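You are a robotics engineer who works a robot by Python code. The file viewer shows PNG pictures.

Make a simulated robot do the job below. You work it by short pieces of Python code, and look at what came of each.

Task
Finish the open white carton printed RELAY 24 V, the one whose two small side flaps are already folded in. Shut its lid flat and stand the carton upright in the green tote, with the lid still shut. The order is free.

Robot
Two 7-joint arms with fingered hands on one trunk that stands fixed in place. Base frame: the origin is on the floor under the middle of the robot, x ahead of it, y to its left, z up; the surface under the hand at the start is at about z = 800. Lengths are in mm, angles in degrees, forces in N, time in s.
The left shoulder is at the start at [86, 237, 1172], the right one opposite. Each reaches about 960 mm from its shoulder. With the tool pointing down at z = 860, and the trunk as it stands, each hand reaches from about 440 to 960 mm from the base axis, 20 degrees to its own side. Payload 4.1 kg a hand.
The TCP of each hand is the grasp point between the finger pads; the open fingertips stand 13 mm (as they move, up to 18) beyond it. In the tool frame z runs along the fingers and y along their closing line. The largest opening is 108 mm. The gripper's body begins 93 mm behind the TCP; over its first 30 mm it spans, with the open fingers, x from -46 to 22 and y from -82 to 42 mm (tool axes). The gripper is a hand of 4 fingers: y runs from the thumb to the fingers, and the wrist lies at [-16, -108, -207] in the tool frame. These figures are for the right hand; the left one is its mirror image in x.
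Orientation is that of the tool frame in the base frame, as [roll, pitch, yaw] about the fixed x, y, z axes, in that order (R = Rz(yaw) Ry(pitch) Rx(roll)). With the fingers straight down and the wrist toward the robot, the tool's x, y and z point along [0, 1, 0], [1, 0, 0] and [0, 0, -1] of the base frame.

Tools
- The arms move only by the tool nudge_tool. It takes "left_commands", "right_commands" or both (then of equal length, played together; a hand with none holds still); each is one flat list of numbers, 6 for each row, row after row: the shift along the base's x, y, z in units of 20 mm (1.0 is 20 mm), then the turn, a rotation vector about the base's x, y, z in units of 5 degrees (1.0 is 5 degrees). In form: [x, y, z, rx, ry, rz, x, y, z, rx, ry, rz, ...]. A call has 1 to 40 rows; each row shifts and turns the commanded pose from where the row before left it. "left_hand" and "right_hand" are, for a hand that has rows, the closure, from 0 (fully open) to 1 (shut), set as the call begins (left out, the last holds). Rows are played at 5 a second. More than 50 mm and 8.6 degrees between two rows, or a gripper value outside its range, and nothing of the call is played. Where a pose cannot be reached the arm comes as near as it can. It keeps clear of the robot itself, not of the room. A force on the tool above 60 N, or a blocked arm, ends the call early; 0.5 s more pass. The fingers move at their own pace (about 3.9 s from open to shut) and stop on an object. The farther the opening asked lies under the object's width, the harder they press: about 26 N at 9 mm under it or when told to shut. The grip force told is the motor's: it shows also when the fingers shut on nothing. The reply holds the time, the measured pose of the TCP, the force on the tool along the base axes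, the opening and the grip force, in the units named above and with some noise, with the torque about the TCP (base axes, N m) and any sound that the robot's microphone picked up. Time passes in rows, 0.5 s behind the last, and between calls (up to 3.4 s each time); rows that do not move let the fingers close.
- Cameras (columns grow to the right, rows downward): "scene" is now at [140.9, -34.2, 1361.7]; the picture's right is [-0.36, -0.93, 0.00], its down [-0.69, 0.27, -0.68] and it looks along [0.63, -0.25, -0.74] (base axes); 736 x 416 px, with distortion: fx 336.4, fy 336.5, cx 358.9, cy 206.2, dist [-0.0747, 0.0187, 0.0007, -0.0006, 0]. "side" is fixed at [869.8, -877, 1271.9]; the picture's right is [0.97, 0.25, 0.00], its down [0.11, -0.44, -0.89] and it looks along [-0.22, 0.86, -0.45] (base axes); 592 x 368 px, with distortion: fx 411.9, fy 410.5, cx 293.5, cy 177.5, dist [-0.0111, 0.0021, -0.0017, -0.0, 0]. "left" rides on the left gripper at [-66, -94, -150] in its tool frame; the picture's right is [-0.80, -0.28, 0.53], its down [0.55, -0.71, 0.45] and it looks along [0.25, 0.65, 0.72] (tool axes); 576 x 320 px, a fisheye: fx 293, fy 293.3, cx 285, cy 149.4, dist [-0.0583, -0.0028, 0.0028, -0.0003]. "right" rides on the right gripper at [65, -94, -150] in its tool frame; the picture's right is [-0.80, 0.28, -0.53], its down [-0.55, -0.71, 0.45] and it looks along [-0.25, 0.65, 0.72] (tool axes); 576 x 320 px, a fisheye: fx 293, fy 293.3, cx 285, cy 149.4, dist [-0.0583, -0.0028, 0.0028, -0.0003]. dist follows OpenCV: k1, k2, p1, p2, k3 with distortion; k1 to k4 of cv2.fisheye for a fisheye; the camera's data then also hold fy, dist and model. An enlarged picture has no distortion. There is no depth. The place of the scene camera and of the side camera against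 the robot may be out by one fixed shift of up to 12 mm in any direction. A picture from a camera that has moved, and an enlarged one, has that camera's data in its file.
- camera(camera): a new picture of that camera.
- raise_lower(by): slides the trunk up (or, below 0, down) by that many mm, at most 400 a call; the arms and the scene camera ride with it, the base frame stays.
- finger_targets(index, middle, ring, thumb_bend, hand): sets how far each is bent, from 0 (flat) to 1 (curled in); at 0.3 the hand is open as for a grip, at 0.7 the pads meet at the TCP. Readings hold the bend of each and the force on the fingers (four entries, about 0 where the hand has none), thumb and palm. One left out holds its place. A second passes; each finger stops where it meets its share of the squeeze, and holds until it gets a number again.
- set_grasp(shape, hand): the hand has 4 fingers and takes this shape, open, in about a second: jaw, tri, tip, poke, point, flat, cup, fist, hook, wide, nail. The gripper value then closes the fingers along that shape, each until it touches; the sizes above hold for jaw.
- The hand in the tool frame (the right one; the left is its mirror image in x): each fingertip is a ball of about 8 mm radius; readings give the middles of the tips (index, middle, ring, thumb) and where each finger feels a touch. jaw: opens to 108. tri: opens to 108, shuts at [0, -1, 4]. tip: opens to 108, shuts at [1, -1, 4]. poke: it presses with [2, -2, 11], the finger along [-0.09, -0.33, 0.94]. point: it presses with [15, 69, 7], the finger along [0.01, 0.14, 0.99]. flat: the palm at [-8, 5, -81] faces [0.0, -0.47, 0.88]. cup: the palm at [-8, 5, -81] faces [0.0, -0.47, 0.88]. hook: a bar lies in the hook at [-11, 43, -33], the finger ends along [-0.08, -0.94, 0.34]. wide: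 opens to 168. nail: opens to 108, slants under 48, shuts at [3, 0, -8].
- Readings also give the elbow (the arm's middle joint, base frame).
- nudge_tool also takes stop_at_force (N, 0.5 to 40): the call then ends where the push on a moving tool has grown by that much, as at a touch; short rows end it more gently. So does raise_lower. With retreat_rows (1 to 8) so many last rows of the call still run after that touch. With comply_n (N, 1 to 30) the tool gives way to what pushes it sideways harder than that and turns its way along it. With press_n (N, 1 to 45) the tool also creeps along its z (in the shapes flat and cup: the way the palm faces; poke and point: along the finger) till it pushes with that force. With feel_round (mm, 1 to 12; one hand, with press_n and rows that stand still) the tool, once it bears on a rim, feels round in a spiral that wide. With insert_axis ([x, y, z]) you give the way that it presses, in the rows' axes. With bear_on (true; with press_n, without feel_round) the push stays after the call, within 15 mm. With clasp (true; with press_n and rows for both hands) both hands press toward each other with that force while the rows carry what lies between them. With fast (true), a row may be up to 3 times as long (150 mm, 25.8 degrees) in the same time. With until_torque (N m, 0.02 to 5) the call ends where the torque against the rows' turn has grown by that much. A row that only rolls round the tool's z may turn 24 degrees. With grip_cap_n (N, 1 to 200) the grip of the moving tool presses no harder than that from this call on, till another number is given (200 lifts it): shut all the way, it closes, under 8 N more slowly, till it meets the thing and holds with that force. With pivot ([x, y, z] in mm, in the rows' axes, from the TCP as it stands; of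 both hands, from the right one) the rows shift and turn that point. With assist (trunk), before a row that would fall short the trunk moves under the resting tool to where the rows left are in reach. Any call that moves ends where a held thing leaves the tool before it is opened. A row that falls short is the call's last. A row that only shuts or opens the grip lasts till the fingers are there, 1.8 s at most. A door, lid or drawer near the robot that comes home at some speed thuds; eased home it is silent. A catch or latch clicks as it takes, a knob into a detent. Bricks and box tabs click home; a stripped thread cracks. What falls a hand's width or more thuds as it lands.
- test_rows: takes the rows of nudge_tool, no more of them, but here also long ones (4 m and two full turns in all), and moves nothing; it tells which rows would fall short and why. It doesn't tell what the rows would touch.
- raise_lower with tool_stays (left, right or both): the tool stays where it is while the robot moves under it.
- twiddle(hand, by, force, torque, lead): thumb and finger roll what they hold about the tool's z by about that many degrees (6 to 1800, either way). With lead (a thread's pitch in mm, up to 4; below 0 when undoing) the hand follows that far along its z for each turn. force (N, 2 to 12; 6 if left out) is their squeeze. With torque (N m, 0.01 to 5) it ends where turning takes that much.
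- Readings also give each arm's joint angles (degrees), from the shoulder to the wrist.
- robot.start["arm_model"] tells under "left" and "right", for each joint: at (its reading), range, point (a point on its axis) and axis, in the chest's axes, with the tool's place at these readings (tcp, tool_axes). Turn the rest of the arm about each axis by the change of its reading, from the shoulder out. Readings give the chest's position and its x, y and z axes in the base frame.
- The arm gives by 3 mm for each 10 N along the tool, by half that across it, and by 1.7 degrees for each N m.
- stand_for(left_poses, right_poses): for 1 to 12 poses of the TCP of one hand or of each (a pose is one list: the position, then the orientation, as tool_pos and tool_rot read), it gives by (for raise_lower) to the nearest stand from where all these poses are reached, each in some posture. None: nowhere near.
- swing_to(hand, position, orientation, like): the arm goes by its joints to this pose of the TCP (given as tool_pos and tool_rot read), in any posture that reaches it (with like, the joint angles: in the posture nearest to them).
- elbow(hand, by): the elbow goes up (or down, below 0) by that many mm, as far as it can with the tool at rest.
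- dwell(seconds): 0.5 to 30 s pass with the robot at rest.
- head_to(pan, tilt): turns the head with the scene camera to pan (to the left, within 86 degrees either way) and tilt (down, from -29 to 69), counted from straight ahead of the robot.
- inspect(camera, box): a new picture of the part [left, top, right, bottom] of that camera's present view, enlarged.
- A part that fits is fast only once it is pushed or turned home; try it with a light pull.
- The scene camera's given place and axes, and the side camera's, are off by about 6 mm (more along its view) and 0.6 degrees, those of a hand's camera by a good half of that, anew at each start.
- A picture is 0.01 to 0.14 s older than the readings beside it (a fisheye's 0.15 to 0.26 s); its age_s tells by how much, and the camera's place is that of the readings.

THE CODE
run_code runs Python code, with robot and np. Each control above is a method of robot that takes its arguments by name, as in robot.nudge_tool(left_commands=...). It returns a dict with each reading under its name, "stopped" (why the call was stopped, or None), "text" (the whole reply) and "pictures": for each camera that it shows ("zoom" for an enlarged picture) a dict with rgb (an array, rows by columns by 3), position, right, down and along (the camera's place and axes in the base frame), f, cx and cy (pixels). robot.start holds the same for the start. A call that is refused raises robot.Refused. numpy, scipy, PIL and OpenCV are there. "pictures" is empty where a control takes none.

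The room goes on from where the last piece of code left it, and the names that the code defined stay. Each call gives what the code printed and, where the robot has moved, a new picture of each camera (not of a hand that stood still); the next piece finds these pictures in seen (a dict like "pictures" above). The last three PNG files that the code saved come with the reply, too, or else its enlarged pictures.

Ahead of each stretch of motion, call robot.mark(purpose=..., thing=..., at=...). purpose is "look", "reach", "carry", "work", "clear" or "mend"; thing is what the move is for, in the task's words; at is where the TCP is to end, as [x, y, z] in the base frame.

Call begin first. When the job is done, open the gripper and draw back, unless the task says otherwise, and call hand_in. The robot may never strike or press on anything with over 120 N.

Request:
begin()

```text
The code runs in /workdir/runs/start0.
time_s: 0.0
left_tool_pos: [639.6, 196.8, 1026.9]
left_tool_rot: [-179.9, 0.0, 90.0]
left_ft_force: [-0.6, -0.2, 0.1]
left_ft_torque: [0.01, 0.02, 0.0]
left_finger_gap: 107.5
left_finger_force: 0.0
left_shape: jaw
left_bend: [0.3, 0.3, 0.3, 0.3]
left_finger forces: [0.0, 0.0, 0.1, 0.1, 0.0, 0.0]
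left_fingertips: [[-9.2, 61.1, 3.6], [10.5, 62.1, 4.1], [27.9, 61.2, 0.1], [7.3, -59.9, 1.8]]
left_joint angles: [48.2, 33.7, -22.3, 121.2, 35.0, -114.3, 49.4]
left_elbow: [384.0, 395.4, 985.9]
right_tool_pos: [569.3, -295.3, 1064.0]
right_tool_rot: [-179.9, 0.0, 90.0]
right_ft_force: [-0.5, -0.8, -0.3]
right_ft_torque: [-0.03, 0.0, -0.02]
right_finger_gap: 108.2
right_finger_force: 0.0
right_shape: jaw
right_bend: [0.3, 0.3, 0.3, 0.3]
right_finger forces: [0.1, 0.1, 0.0, 0.1, 0.0, 0.1]
right_fingertips: [[9.3, 60.4, 3.9], [-9.8, 61.5, 4.1], [-28.2, 62.3, 0.1], [-6.5, -60.7, 1.9]]
right_joint angles: [44.1, 64.2, -19.5, 135.0, 60.2, -101.7, 60.3]
right_elbow: [292.3, -548.5, 1088.0]
trunk travel left (down, up): [-672.0, 268.0]
chest position: [4.4, -0.9, 1165.0]
chest axes: [[1.0, -0.0002, -0.004], [0.0002, 1.0, 0.0007], [0.004, -0.0007, 1.0]]
head pan, tilt: [-21.3, 47.1]
at 0 s; pictures: scene, right, left, side
```

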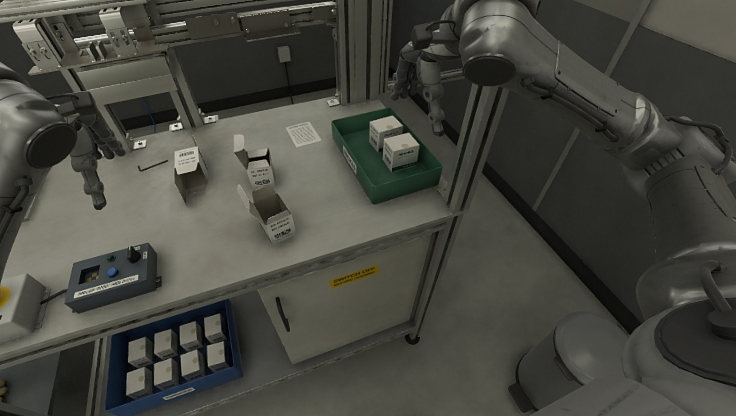

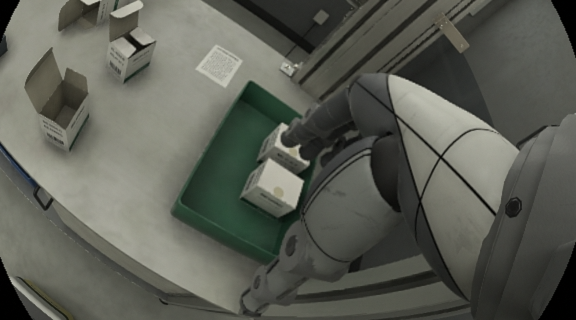

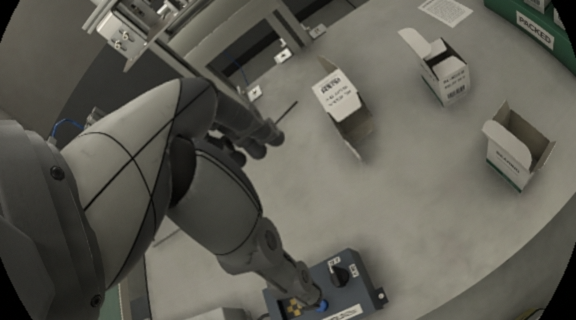

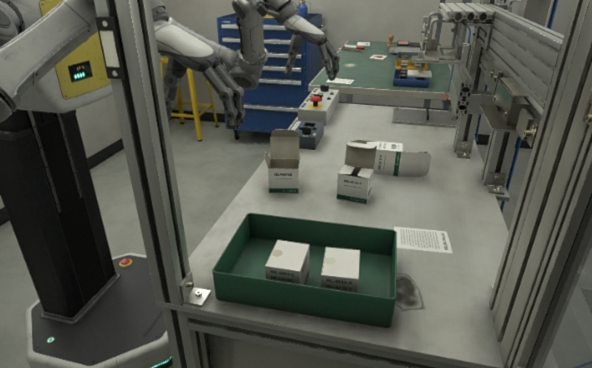

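```python
import numpy as np
from PIL import Image
print(robot.start.keys())
print(robot.start['arm_model'])
z1=robot.inspect(camera='scene',box=[215,120,305,210])
z2=robot.inspect(camera='side',box=[320,125,400,215])
z3=robot.inspect(camera='left',box=[385,15,495,125])
for z in (z1,z2,z3): print({k:v for k,v in z['pictures']['zoom'].items() if k!='rgb'}, z['pictures']['zoom']['rgb'].shape)
```

```text
dict_keys(['stopped', 'text', 'time_s', 'left_tool_pos', 'left_tool_rot', 'left_ft_force', 'left_ft_torque', 'left_finger_gap', 'left_finger_force', 'left_shape', 'left_bend', 'left_finger forces', 'left_fingertips', 'left_joint angles', 'left_elbow', 'right_tool_pos', 'right_tool_rot', 'right_ft_force', 'right_ft_torque', 'right_finger_gap', 'right_finger_force', 'right_shape', 'right_bend', 'right_finger forces', 'right_fingertips', 'right_joint angles', 'right_elbow', 'trunk travel left (down, up)', 'chest position', 'chest axes', 'head pan, tilt', 'pictures', 'arm_model'])
{'left': {'at': [48.22, 33.65, -22.35, 121.22, 35.0, -114.27, 49.42], 'range': [[-66.0, 170.0], [-23.0, 147.0], [-147.0, 147.0], [2.0, 144.0], [-164.0, 164.0], [-115.0, 115.0], [-172.0, 172.0]], 'point': [[65.3, 166.4, 0.5], [81.5, 237.9, 7.4], [163.9, 290.6, -52.8], [378.0, 397.0, -178.0], [432.2, 327.6, -111.6], [521.5, 214.8, 72.6], [554.9, 214.7, 28.9]], 'axis': [[0.0012, -0.9555, -0.2949], [0.6634, -0.2199, 0.7152], [-0.7172, -0.4592, 0.5241], [-0.0551, -0.7124, -0.6996], [-0.2224, 0.6918, -0.687], [-0.6034, -0.6511, -0.4603], [-0.6067, 0.0002, 0.7949]], 'slides': [False, False, False, False, False, False, False], 'tcp': [631.0, 198.5, -133.6], 'tool_axes': [[-0.0005, 1.0, -0.0007], [1.0, 0.0005, 0.0061], [0.0061, -0.0007, -1.0]]}, 'right': {'at': [44.06, 64.17, -19.51, 135.01, 60.24, -101.75,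 60.29], 'range': [[-66.0, 170.0], [-23.0, 147.0], [-147.0, 147.0], [2.0, 144.0], [-164.0, 164.0], [-115.0, 115.0], [-172.0, 172.0]], 'point': [[65.3, -164.9, 0.7], [80.4, -236.7, 6.6], [135.0, -333.6, -22.1], [289.1, -548.3, -76.6], [346.2, -469.2, -25.3], [449.9, -310.4, 111.4], [483.3, -310.4, 67.7]], 'axis': [[-0.0012, -0.9551, 0.2961], [-0.716, -0.2059, -0.6671], [0.4754, -0.8435, -0.2499], [-0.2428, -0.3989, 0.8843], [0.2615, 0.8509, 0.4556], [0.6904, -0.4948, 0.5278], [0.6071, -0.0004, -0.7946]], 'slides': [False, False, False, False, False, False, False], 'tcp': [559.5, -294.3, -94.8], 'tool_axes': [[-0.0005, 1.0, -0.0009], [1.0, 0.0005, 0.0067], [0.0067, -0.0009, -1.0]]}}
{'position': array([ 140.9,  -34.2, 1361.7]), 'right': array([-3.630e-01, -9.318e-01,  8.000e-04]), 'down': array([-0.6856,  0.2665, -0.6774]), 'along': array([ 0.631 , -0.2465, -0.7356]), 'f': 1527.1, 'cx': 822.9, 'cy': 398.5, 'age_s': 0.096} (416, 736, 3)
{'position': array([ 869.8, -877. , 1271.9]), 'right': array([0.9695, 0.2453, 0.    ]), 'down': array([ 0.1115, -0.4407, -0.8907]), 'along': array([-0.2185,  0.8635, -0.4546]), 'f': 1701.0, 'cx': 21.0, 'cy': 217.3, 'age_s': 0.082} (373, 592, 3)
{'position': array([ 545.8,  129.3, 1177.6]), 'right': array([-0.2831, -0.797 , -0.5335]), 'down': array([-0.7054,  0.55  , -0.4473]), 'along': array([ 0.6498,  0.2497, -0.7179]), 'f': 839.0, 'cx': -301.5, 'cy': 604.9, 'age_s': 0.214} (576, 576, 3)
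at 0 s; pictures: 002_zoom.png, 003_zoom.png, 004_zoom.png
```

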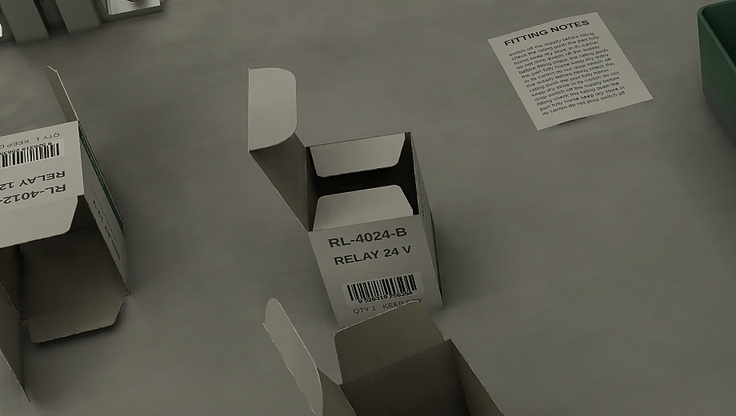

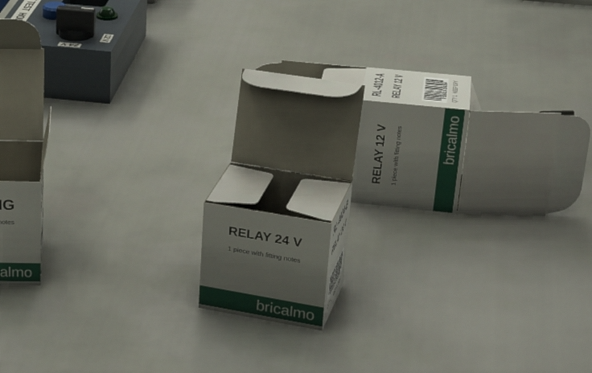

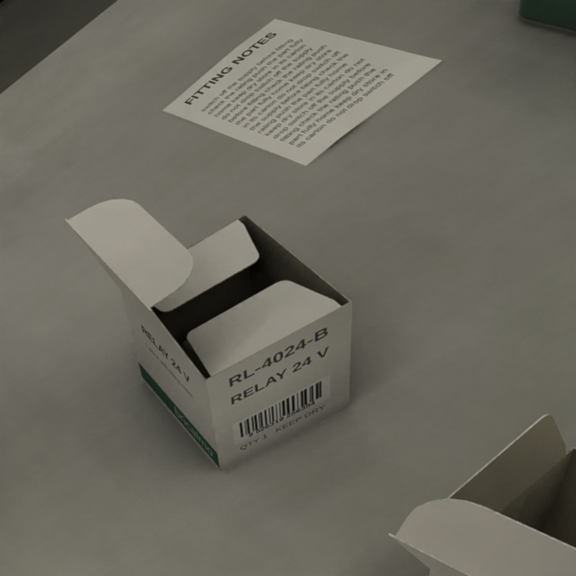

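```python
import cv2, pickle
def zoom(cam,box):
    z=robot.inspect(camera=cam,box=box)['pictures']['zoom']
    return z
def save(z,name,s=1):
    im=Image.fromarray(z['rgb'] if isinstance(z,dict) else z)
    if s!=1: im=im.resize((int(im.width*s),int(im.height*s)),Image.LANCZOS)
    im.save(name)
Z={}
Z['scene']=zoom('scene',[200,128,315,193])
Z['side']=zoom('side',[305,138,409,203])
Z['left']=zoom('left',[392,20,482,110])
Z['right']=zoom('right',[90,0,180,90])
save(Z['scene'],'a.png',2);save(Z['side'],'b.png',2);save(Z['right'],'c.png',2)
for k,z in Z.items(): print(k,{k:v for k,v in z.items() if k!='rgb'}, z['rgb'].shape)
```

```text
scene {'position': array([ 140.9,  -34.2, 1361.7]), 'right': array([-3.630e-01, -9.318e-01,  8.000e-04]), 'down': array([-0.6856,  0.2665, -0.6774]), 'along': array([ 0.631 , -0.2465, -0.7356]), 'f': 2096.5, 'cx': 1010.0, 'cy': 497.9, 'age_s': 0.096} (416, 736, 3)
side {'position': array([ 869.8, -877. , 1271.9]), 'right': array([0.9695, 0.2453, 0.    ]), 'down': array([ 0.1115, -0.4407, -0.8907]), 'along': array([-0.2185,  0.8635, -0.4546]), 'f': 2341.8, 'cx': -65.4, 'cy': 226.3, 'age_s': 0.082} (373, 592, 3)
left {'position': array([ 545.8,  129.3, 1177.6]), 'right': array([-0.2831, -0.797 , -0.5335]), 'down': array([-0.7054,  0.55  , -0.4473]), 'along': array([ 0.6498,  0.2497, -0.7179]), 'f': 1062.2, 'cx': -412.9, 'cy': 688.2, 'age_s': 0.214} (576, 576, 3)
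right {'position': array([ 475.7, -230.9, 1216.1]), 'right': array([ 0.2844, -0.7975,  0.532 ]), 'down': array([-0.7054, -0.5499, -0.4472]), 'along': array([ 0.6491, -0.2481, -0.719 ]), 'f': 1005.8, 'cx': 962.4, 'cy': 765.2, 'age_s': 0.239} (576, 576, 3)
at 0 s; pictures: a.png, b.png, c.png
```

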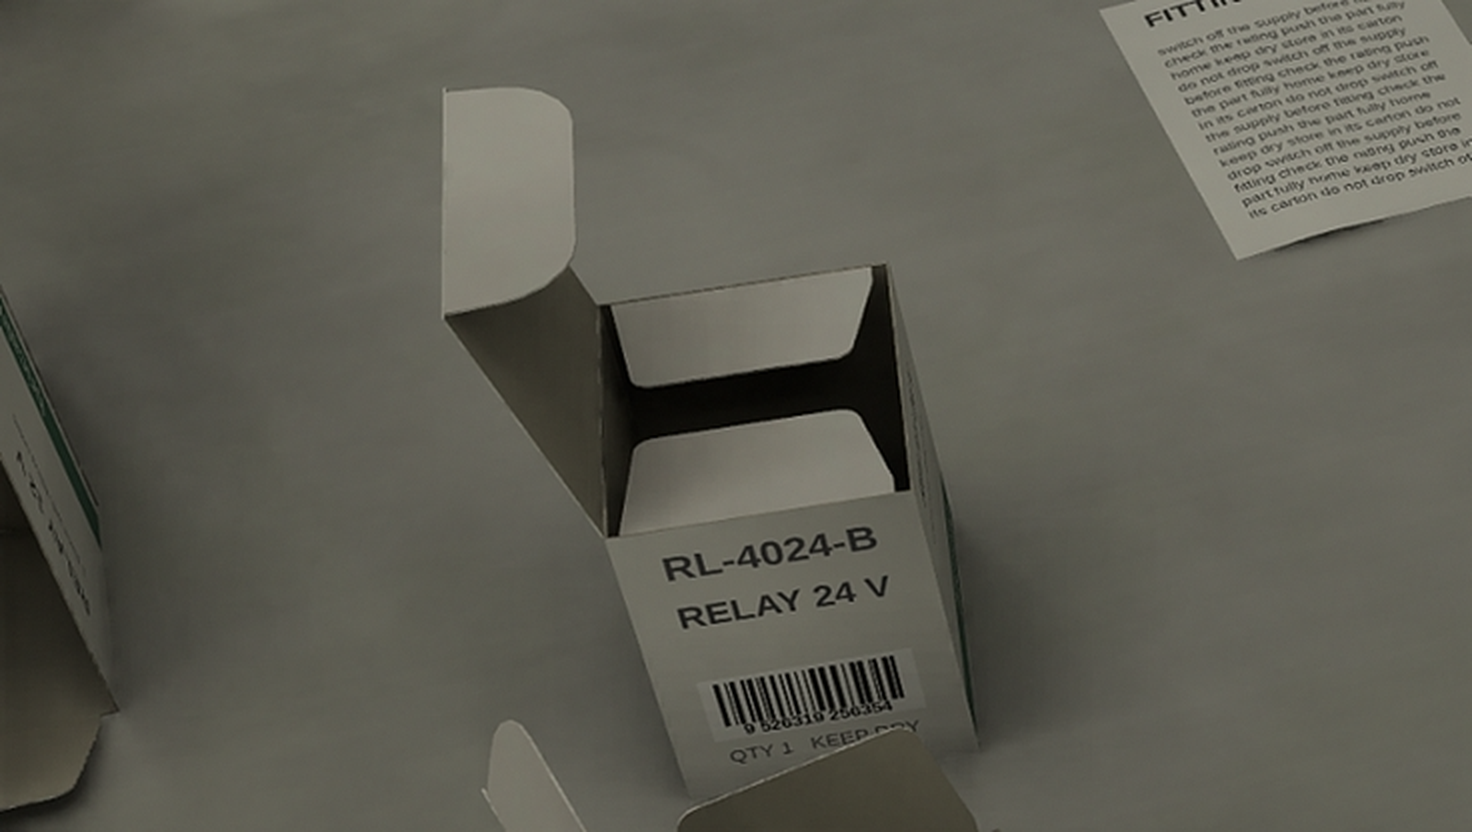

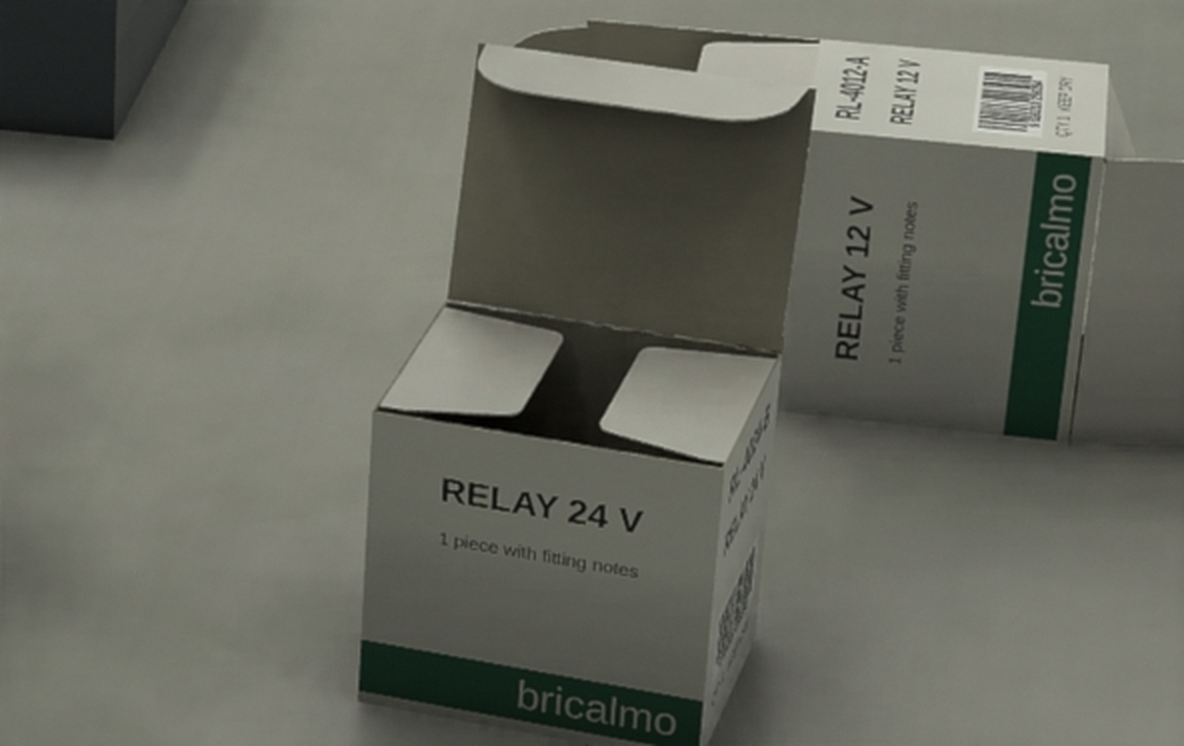

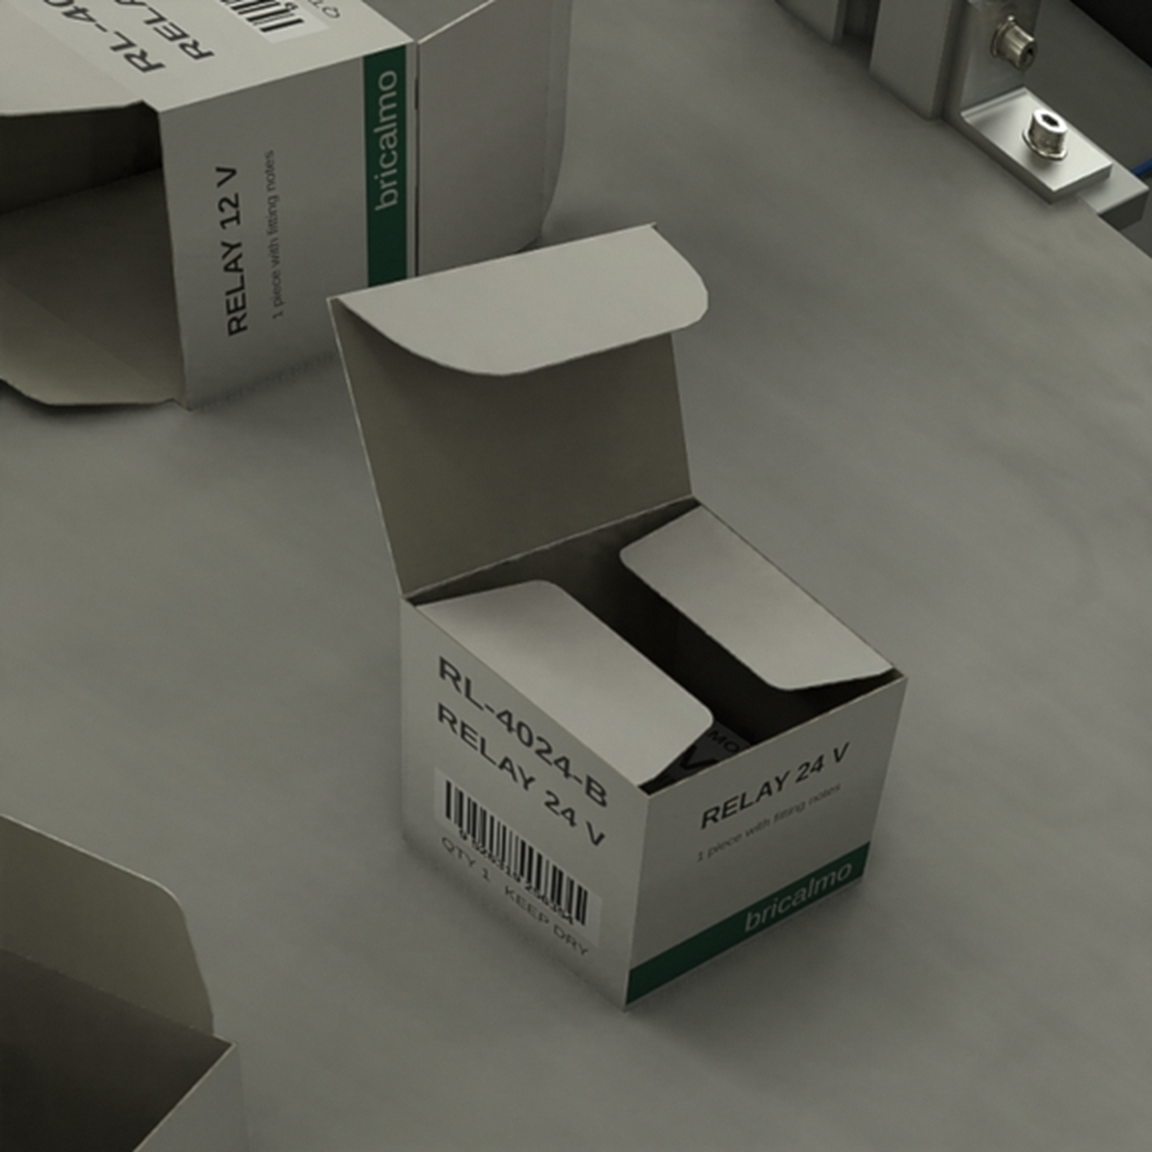

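```python
save(Z['left'],'a.png',2)
T={}
T['scene']=zoom('scene',[290,90,490,210])
T['side']=zoom('side',[190,195,430,345])
save(T['scene'],'b.png',2);save(T['side'],'c.png',2)
```

```text
at 0 s; pictures: a.png, b.png, c.png
```

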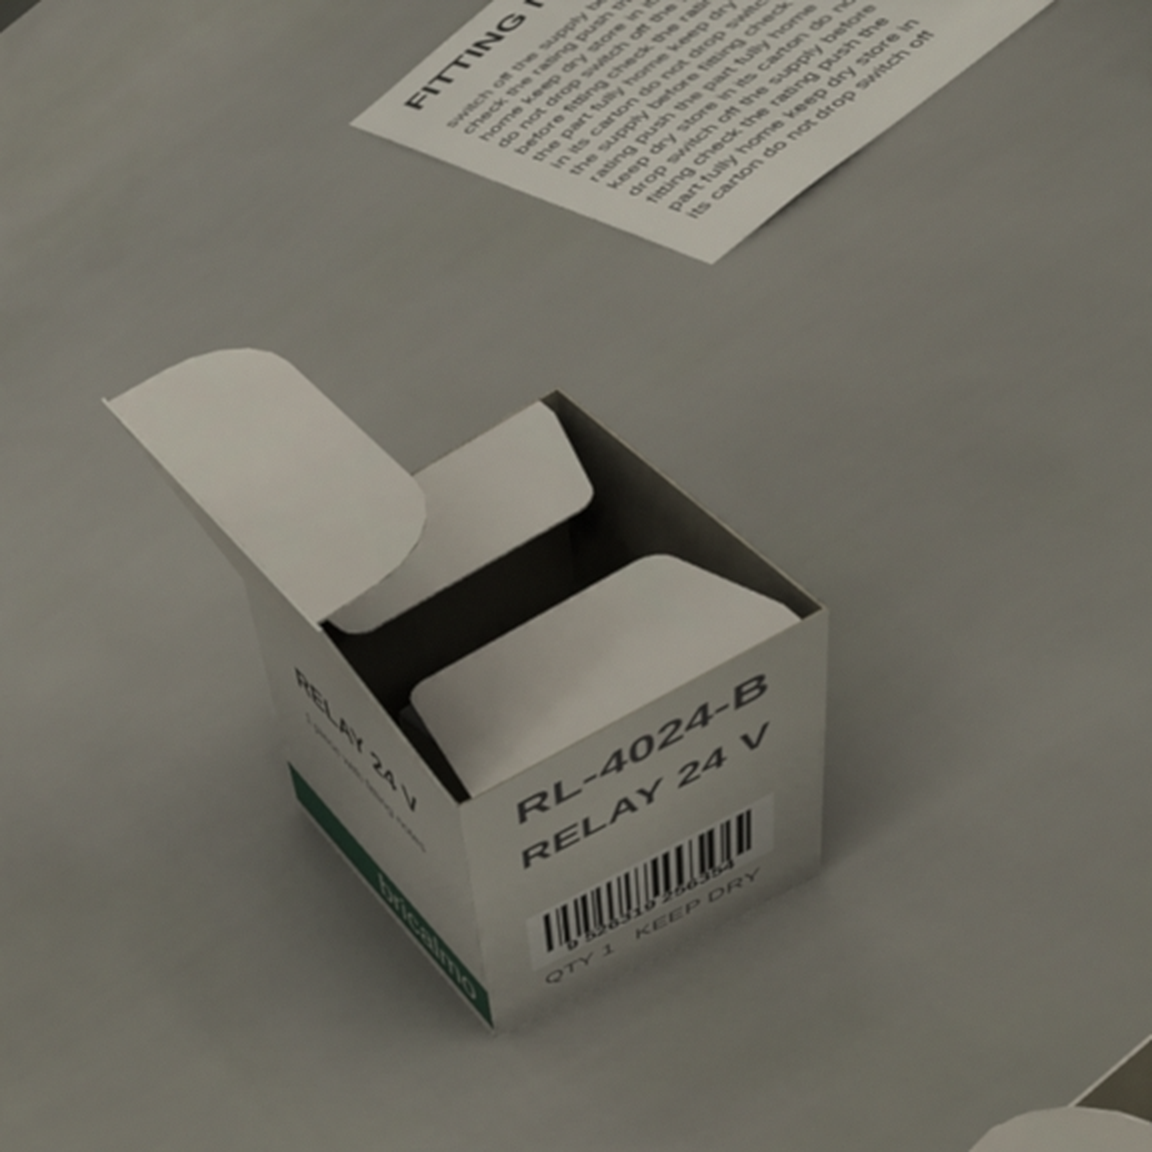

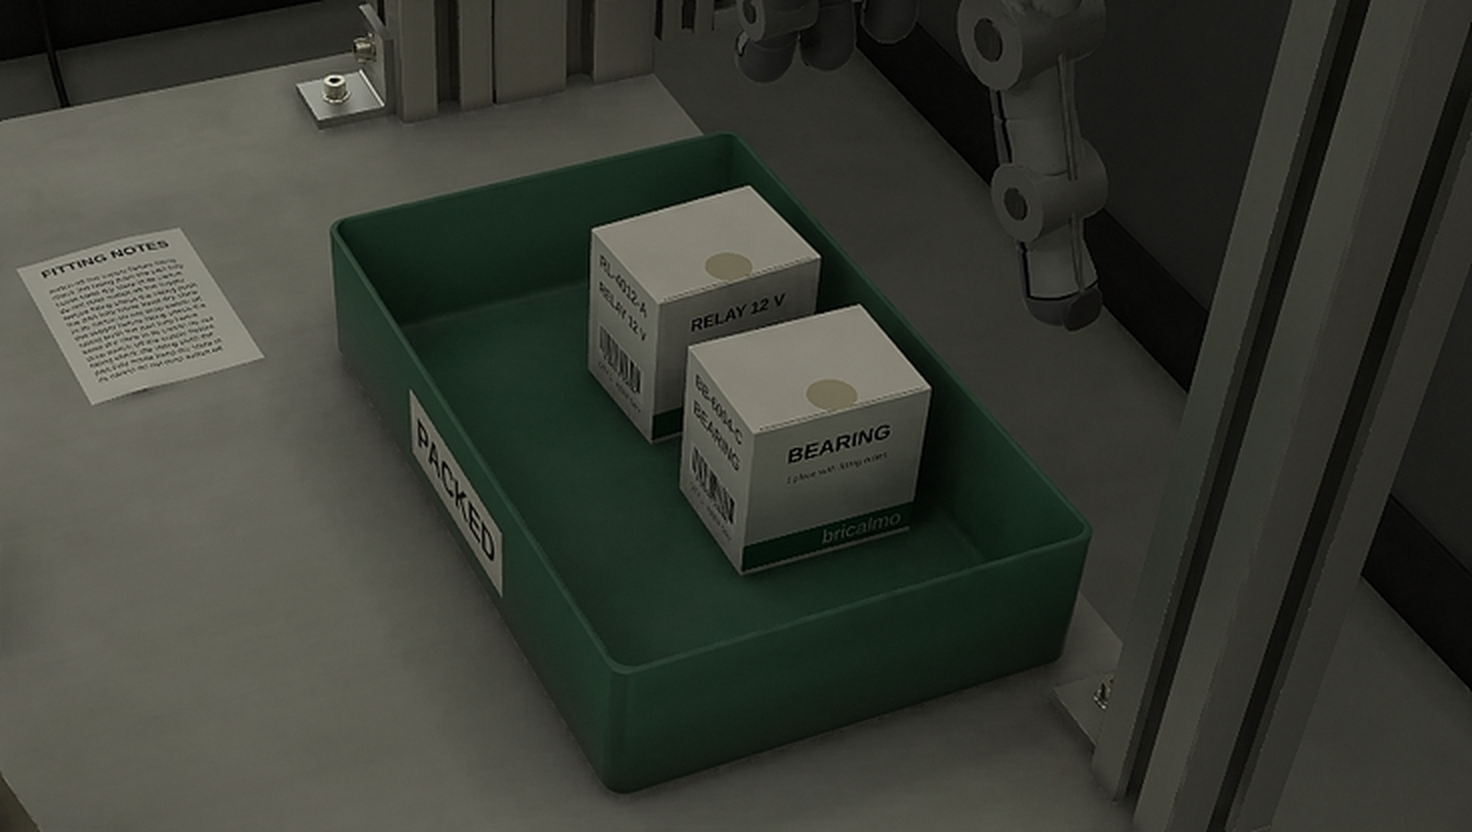

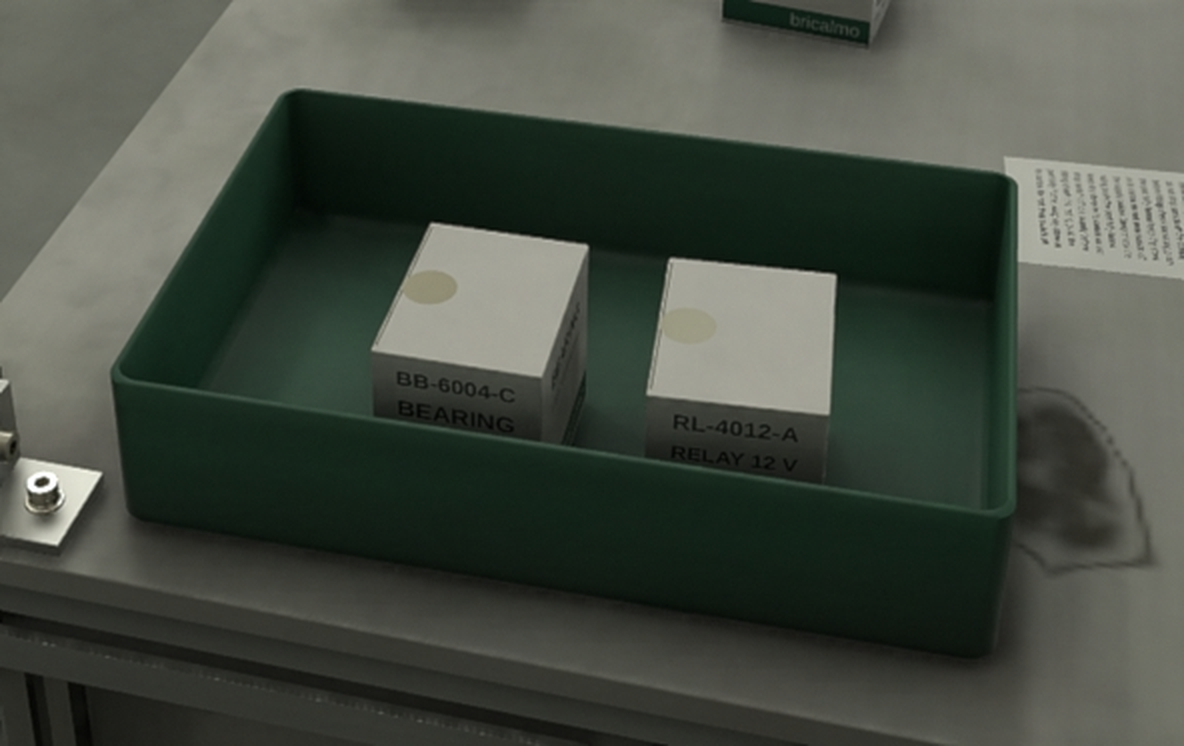

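```python
from scipy.optimize import least_squares
from scipy.spatial.transform import Rotation as Rot
def camR(z): 
    M=np.array([z['right'],z['down'],z['along']]).T
    u,s,vt=np.linalg.svd(M); return u@vt
def proj(z,P,corr=None,s=2):
    R=camR(z); p=np.array(z['position'],float)
    if corr is not None:
        p=p+R@corr[:3]; R=R@Rot.from_rotvec(np.radians(corr[3:])).as_matrix()
    q=(np.asarray(P,float)-p)@R
    uv=np.stack([z['f']*q[...,0]/q[...,2]+z['cx'],z['f']*q[...,1]/q[...,2]+z['cy']],-1)
    return (uv+0.5)*s-0.5
def ray(z,uv,corr=None,s=2):
    R=camR(z); p=np.array(z['position'],float)
    if corr is not None:
        p=p+R@corr[:3]; R=R@Rot.from_rotvec(np.radians(corr[3:])).as_matrix()
    u=(np.array(uv)+0.5)/s-0.5
    d=R@np.array([(u[0]-z['cx'])/z['f'],(u[1]-z['cy'])/z['f'],1]); return p,d/np.linalg.norm(d)
def tri(rays):
    A=np.zeros((3,3));b=np.zeros(3)
    for p,d in rays:
        M=np.eye(3)-np.outer(d,d);A+=M;b+=M@p
    X=np.linalg.solve(A,b); return X,[np.linalg.norm(np.cross(X-p,d)) for p,d in rays]
def onz(z,uv,h,corr=None,s=2):
    p,d=ray(z,uv,corr,s); return p+d*(h-p[2])/d[2]
obs={
'HN':dict(scene=(607,538),side=(447,302),right=(403,597),left=(461,803)),
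'HF':dict(scene=(598,305),side=(780,354),right=(694,495)),
'FN':dict(scene=(911,490),side=(375,409),right=(648,797),left=(827,609)),
'FF':dict(scene=(888,263),side=(724,465),right=(907,678),left=(557,390)),
'LN':dict(scene=(444,317),side=(479,43),right=(327,298),left=(318,629)),
'LF':dict(scene=(444,88),side=(816,89),right=(655,223),left=(103,400)),
'BFN':dict(scene=(978,749),side=(358,701),right=(625,1010),left=(820,875)),
'BHN':dict(right=(404,838),left=(495,1035)),
'P1':dict(scene=(1100,10),left=(350,124)),
'P2':dict(scene=(1237,260),left=(712,264)),
}
O=[(n,c,Z[c],uv) for n,o in obs.items() for c,uv in o.items()]
for i,(a,b) in enumerate(zip([(688,346),(861,305),(931,388),(755,434),(592,228),(750,186),(820,257),(660,305)],[(588,244),(542,376),(372,349),(432,223),(836,274),(830,415),(647,395),(669,259)])):
    O+= [(f'T{i}','scene',T['scene'],a),(f'T{i}','side',T['side'],b)]
names=list(dict.fromkeys(o[0] for o in O))
X0={n:tri([ray(z,uv) for m,c,z,uv in O if m==n]) for n in names}
np.set_printoptions(precision=1,suppress=True,linewidth=160)
for n in names: print(n,X0[n][0],np.array(X0[n][1]))
cams=['scene','side','left','right']
def res(v):
    C=dict(zip(cams,v[:24].reshape(4,6))); X=dict(zip(names,v[24:].reshape(-1,3)))
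    r=[ (proj(z,X[n],C[c])-uv)/1.5 for n,c,z,uv in O]
    for c in cams:
        sp,sr=(7,0.4) if c in('scene','side') else (2,0.2)
        r.append(C[c][:3]/sp); r.append(C[c][3:]/sr)
    return np.concatenate(r)
s=least_squares(res,np.concatenate([np.zeros(24)]+[X0[n][0] for n in names]))
C=dict(zip(cams,s.x[:24].reshape(4,6))); X=dict(zip(names,s.x[24:].reshape(-1,3)))
print(s.cost)
np.set_printoptions(precision=2)
for c in cams: print(c,C[c])
for n in names: print(n,X[n])
```

```text
HN [770.4  -0.7 862.6] [5.3 1.6 5.4 3.6]
HF [837.9  -9.5 862.3] [4.4 1.7 5. ]
FN [763.6 -54.4 862.5] [5.2 1.1 4.9 3.5]
FF [832.4 -63.1 862.5] [5.6 0.6 4.2 3.8]
LN [772.3  13.8 914.9] [5.2 2.  5.1 3.6]
LF [840.6   5.4 914.9] [5.2 1.8 4.5 3.5]
BFN [763.6 -54.7 796.6] [5.2 1.1 5.2 3.6]
BHN [767.8   2.  803.2] [2.6 2.6]
P1 [1021.5 -140.4  782.4] [2.5 2.5]
P2 [ 911.7 -147.   784. ] [2.3 2.3]
T0 [ 757.9 -338.9  866.8] [2.8 2.8]
T1 [ 758.1 -408.5  867.1] [3.4 3.4]
T2 [ 704.1 -408.5  866.9] [3.4 3.4]
T3 [ 703.7 -339.7  866.2] [3.2 3.2]
T4 [ 839.9 -335.5  867.2] [2.6 2.6]
T5 [ 845.1 -404.6  867.2] [3.1 3.1]
T6 [ 791.  -408.5  867. ] [2.9 2.9]
T7 [ 785.4 -339.9  866.4] [2.9 2.9]
14.010436974838894
scene [-7.08 -1.88 -1.18  0.1   0.03  0.02]
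side [ 0.71  0.21 -1.96  0.38 -0.15  0.24]
left [ 0.26  1.49 -2.19  0.02  0.05  0.21]
right [ 0.46 -0.86  2.26  0.1   0.19 -0.14]
HN [768.66   0.33 866.69]
HF [837.41  -8.12 866.43]
FN [761.87 -53.15 866.56]
FF [830.67 -61.81 866.25]
LN [770.84  14.87 918.49]
LF [839.1    6.34 918.18]
BFN [761.75 -53.46 801.14]
BHN [768.65   0.55 801.2 ]
P1 [1000.43 -131.41  799.7 ]
P2 [ 895.17 -137.89  800.34]
T0 [ 757.54 -333.77  870.27]
T1 [ 758.14 -403.66  870.24]
T2 [ 703.95 -403.75  870.27]
T3 [ 703.21 -334.58  869.96]
T4 [ 839.84 -330.5   870.36]
T5 [ 845.31 -399.87  870.  ]
T6 [ 791.04 -403.78  869.94]
T7 [ 785.18 -334.86  869.73]
at 0 s; pictures: none, as the robot has not moved
```

```python
cen=(X['HN']+X['HF']+X['FN']+X['FF'])/4
U=(X['HF']-X['HN']+X['FF']-X['FN']);U[2]=0;U/=np.linalg.norm(U)
V=np.array([-U[1],U[0],0]);W=np.array([0,0,1.])
print(cen,U,np.degrees(np.arctan2(U[1],U[0])))
def loc(P): return np.array([(P-cen)@U,(P-cen)@V,(P-cen)@W])
for n in ['HN','HF','FN','FF','LN','LF']: print(n,loc(X[n]))
def line_fit(ob,Zs,Cs,s=2):
    A=[];b=[]
    for c,uv in ob:
        p,d=ray(Zs[c],uv,Cs[c],s); n=np.cross(d,U); n/=np.linalg.norm(n)
        A.append([n@V,n@W]); b.append(n@(p-cen))
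    x=np.linalg.lstsq(np.array(A),np.array(b),rcond=None)[0]
    return x,np.array(A)@x-b
t=line_fit([('scene',(573,135)),('scene',(575,235)),('right',(530,371)),('right',(680,328)),('left',(300,369)),('left',(410,472)),('side',(555,98)),('side',(725,120))],Z,C);print('tongue',t)
print('flap near',line_fit([('scene',(660,438)),('scene',(830,410)),('right',(565,590)),('right',(700,702)),('left',(430,676)),('left',(640,559))],Z,C))
# flap corners
print(loc(tri([ray(Z['scene'],(857,412),C['scene']),ray(Z['right'],(713,718),C['right']),ray(Z['left'],(662,554),C['left'])])[0]))
print(loc(tri([ray(Z['scene'],(850,353),C['scene']),ray(Z['right'],(782,689),C['right']),ray(Z['left'],(593,494),C['left'])])[0]))
# tote
for a,b in [((333,222),(1018,177)),((733,131),(1012,517)),((1093,535),(113,378)),((618,675),(288,89))]:
    print('tote',tri([ray(T['scene'],a,C['scene']),ray(T['side'],b,C['side'])]))
print('floor',onz(T['scene'],(743,574),804,C['scene']), onz(T['scene'],(620,795),800.5,C['scene']))
print('post',onz(T['scene'],(1095,770),800.5,C['scene']),onz(T['scene'],(1135,820),800.5,C['scene']), onz(T['scene'],(403,122),800.5,C['scene']),onz(T['scene'],(655,75),800.5,C['scene']))
N={}
N['scene']=zoom('scene',[130,120,350,250]); N['side']=zoom('side',[250,105,450,225]); 
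save(N['scene'],'a.png',2);save(N['side'],'b.png',2)
N['full']=zoom('scene',[0,0,736,416]);save(N['full'],'c.png',2)
```

```text
[799.65 -30.69 866.48] [ 0.99 -0.12  0.  ] -7.095651449744959
HN [-34.59  26.96   0.21]
HF [34.68 27.05 -0.05]
FN [-34.72 -26.96   0.08]
FF [ 34.63 -27.05  -0.24]
LN [-34.22  41.65  52.01]
LF [34.57 41.62 51.7 ]
tongue (array([19.21, 51.83]), array([ 0.12,  0.32, -0.02,  0.08, -0.22, -0.17, -0.28, -0.03]))
flap near (array([0.92, 3.39]), array([ 15.05, -15.15,  11.38, -14.44,  16.6 , -13.71]))
[ -9.28 -18.4   -0.1 ]
[  9.12 -18.39  -0.38]
tote (array([ 896.23, -243.44,  859.91]), [np.float64(0.2644906659315498), np.float64(0.26449066593167797)])
tote (array([ 899.77, -418.72,  859.77]), [np.float64(0.12898022103790882), np.float64(0.12898022103794698)])
tote (array([ 624.66, -424.09,  859.24]), [np.float64(0.5233698950343243), np.float64(0.5233698950344174)])
tote (array([ 619.56, -247.92,  859.42]), [np.float64(0.01486966191651271), np.float64(0.014869661916358435)])
floor [ 704.37 -335.98  804.  ] [ 621.22 -251.48  800.5 ]
post [ 573.19 -407.02  800.5 ] [ 548.27 -407.4   800.5 ] [1051.48 -325.07  800.5 ] [1047.82 -451.16  800.5 ]
at 0 s; pictures: a.png, b.png, c.png
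```

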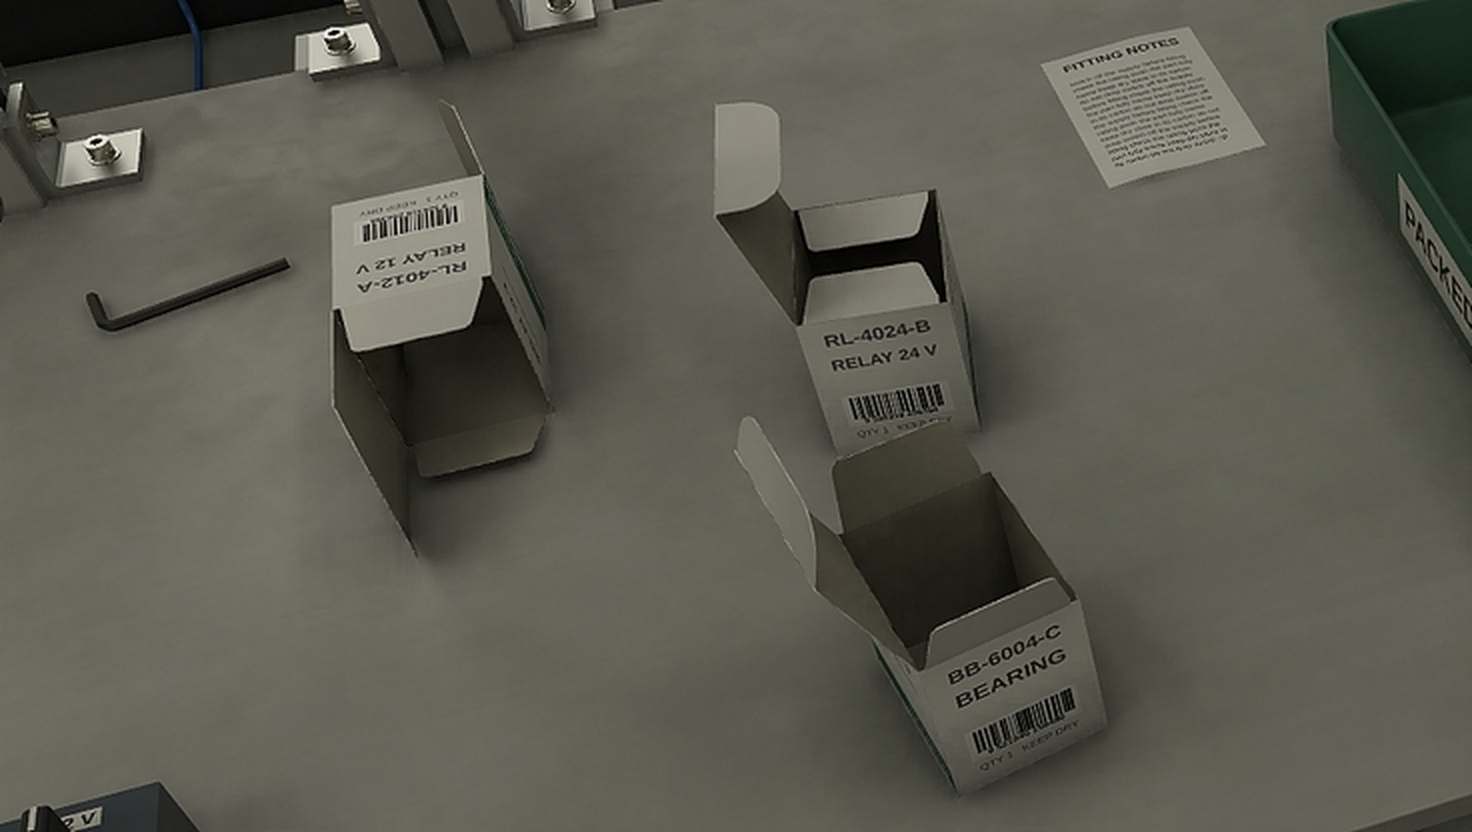

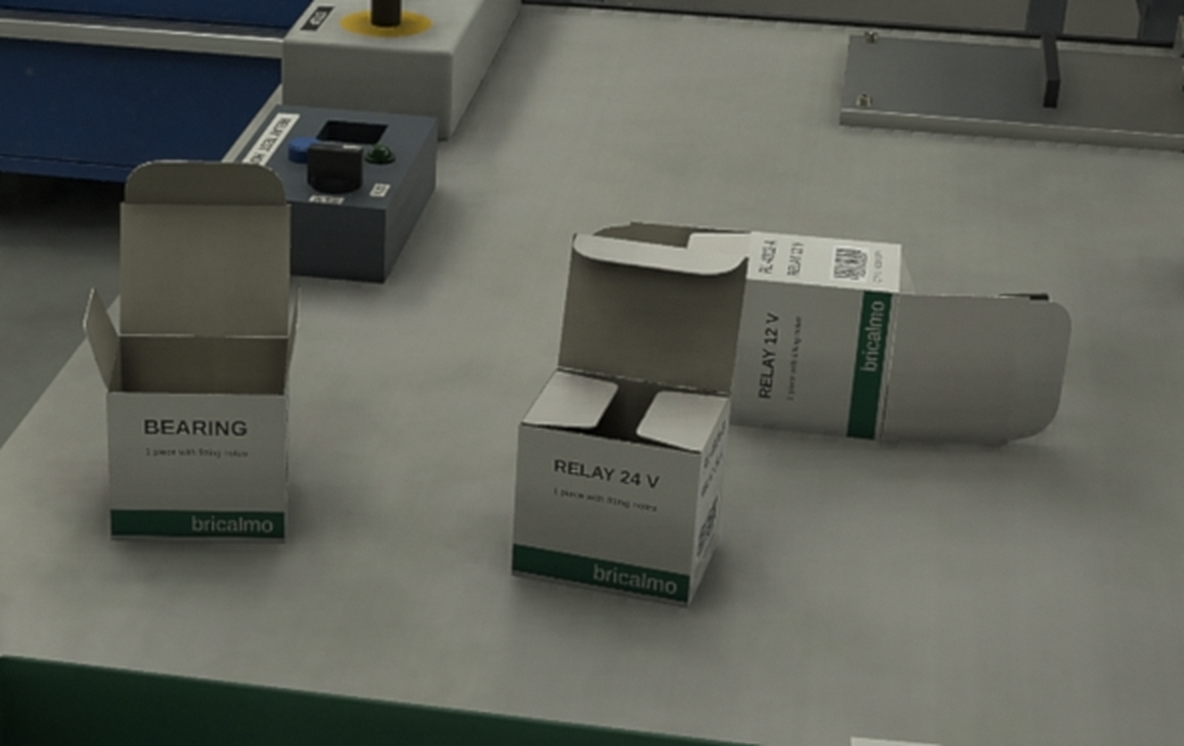

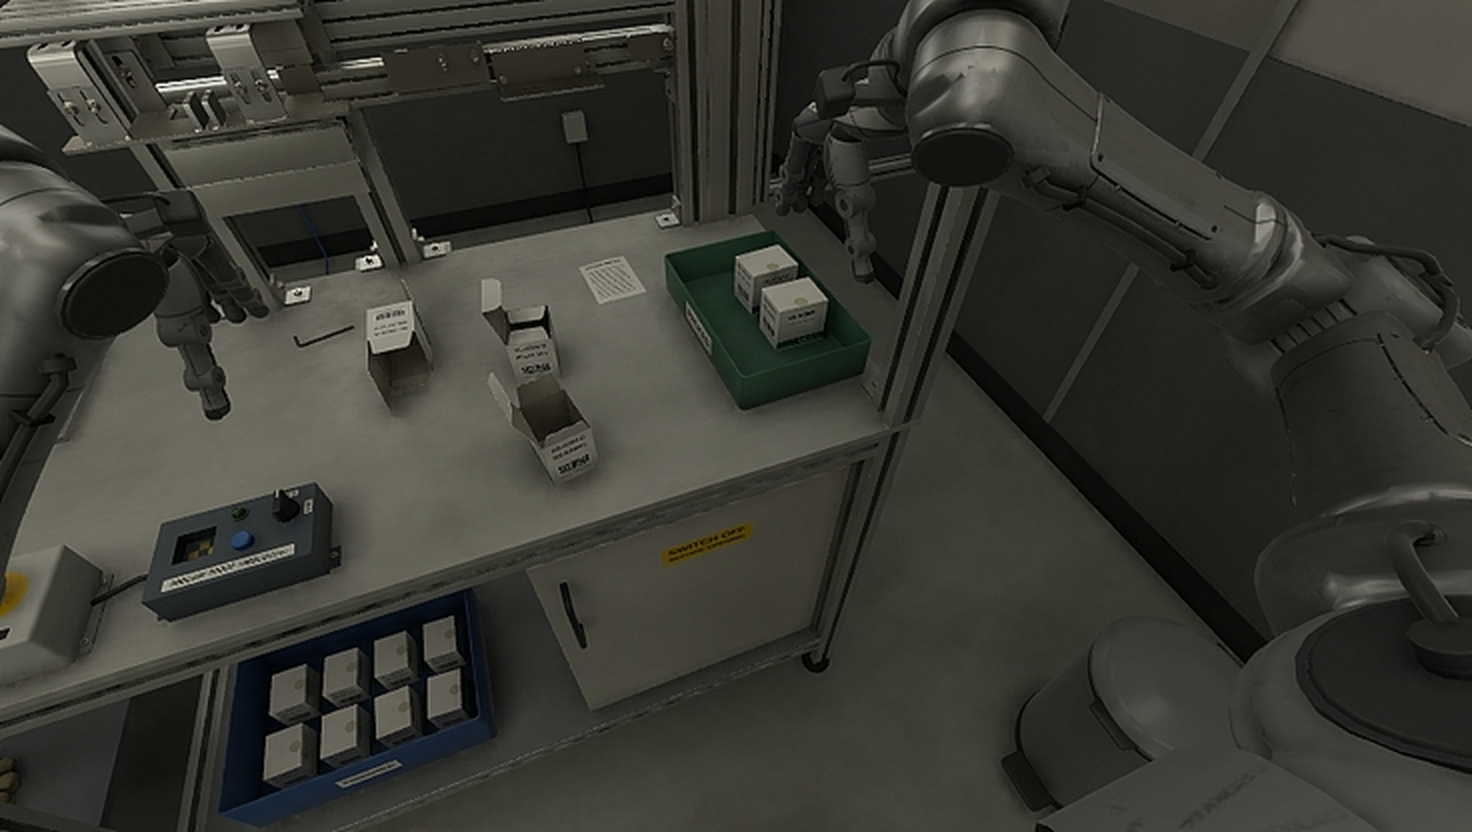

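```python
H={}
H['side']=zoom('side',[130,10,290,140]); H['scene']=zoom('scene',[330,0,530,140]); H['sceneL']=zoom('scene',[0,80,190,215]); 
save(H['side'],'a.png',2);save(H['scene'],'b.png',2);save(H['sceneL'],'c.png',2)
for a,b,n in [((1080,598),(107,392),'bFN'),((991,473),(289,396),'bFF'),((922,670),(120,336),'bHN'),((816,590),(121,203),'bLN'),((735,453),(290,205),'bLF'),((492,276),(748,281),'r12a'),((483,175),(899,293),'r12b'),((331,206),(902,244),'r12c'),((333,310),(751,232),'r12d'),((333,405),(631,223),'r12lid')]:
    print(n,tri([ray(N['scene'],a,C['scene']),ray(N['side'],b,C['side'])]))
```

```text
bFN (array([601.9 , -64.02, 867.08]), [np.float64(0.14683412825772613), np.float64(0.14683412825767703)])
bFF (array([670.58, -49.11, 865.58]), [np.float64(0.9001248410437829), np.float64(0.9001248410439282)])
bHN (array([590.86, -11.38, 866.81]), [np.float64(0.2865397790177013), np.float64(0.2865397790177208)])
bLN (array([586.6 ,   9.67, 916.72]), [np.float64(0.011093083124432867), np.float64(0.011093083124506927)])
bLF (array([653.67,  24.23, 916.14]), [np.float64(0.36521871475105017), np.float64(0.36521871475102047)])
r12a (array([835.75, 101.24, 868.91]), [np.float64(0.6694686177241106), np.float64(0.6694686177239167)])
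r12b (array([898.45, 100.39, 870.32]), [np.float64(0.2793972815541029), np.float64(0.27939728155409715)])
r12c (array([898.66, 155.47, 870.77]), [np.float64(0.4292580669504785), np.float64(0.4292580669503531)])
r12d (array([833.39, 155.27, 870.64]), [np.float64(0.22499895974809772), np.float64(0.2249989597481309)])
r12lid (array([780.24, 155.84, 870.03]), [np.float64(0.012985812817227214), np.float64(0.01298581281721908)])
at 0 s; pictures: a.png, b.png, c.png
```

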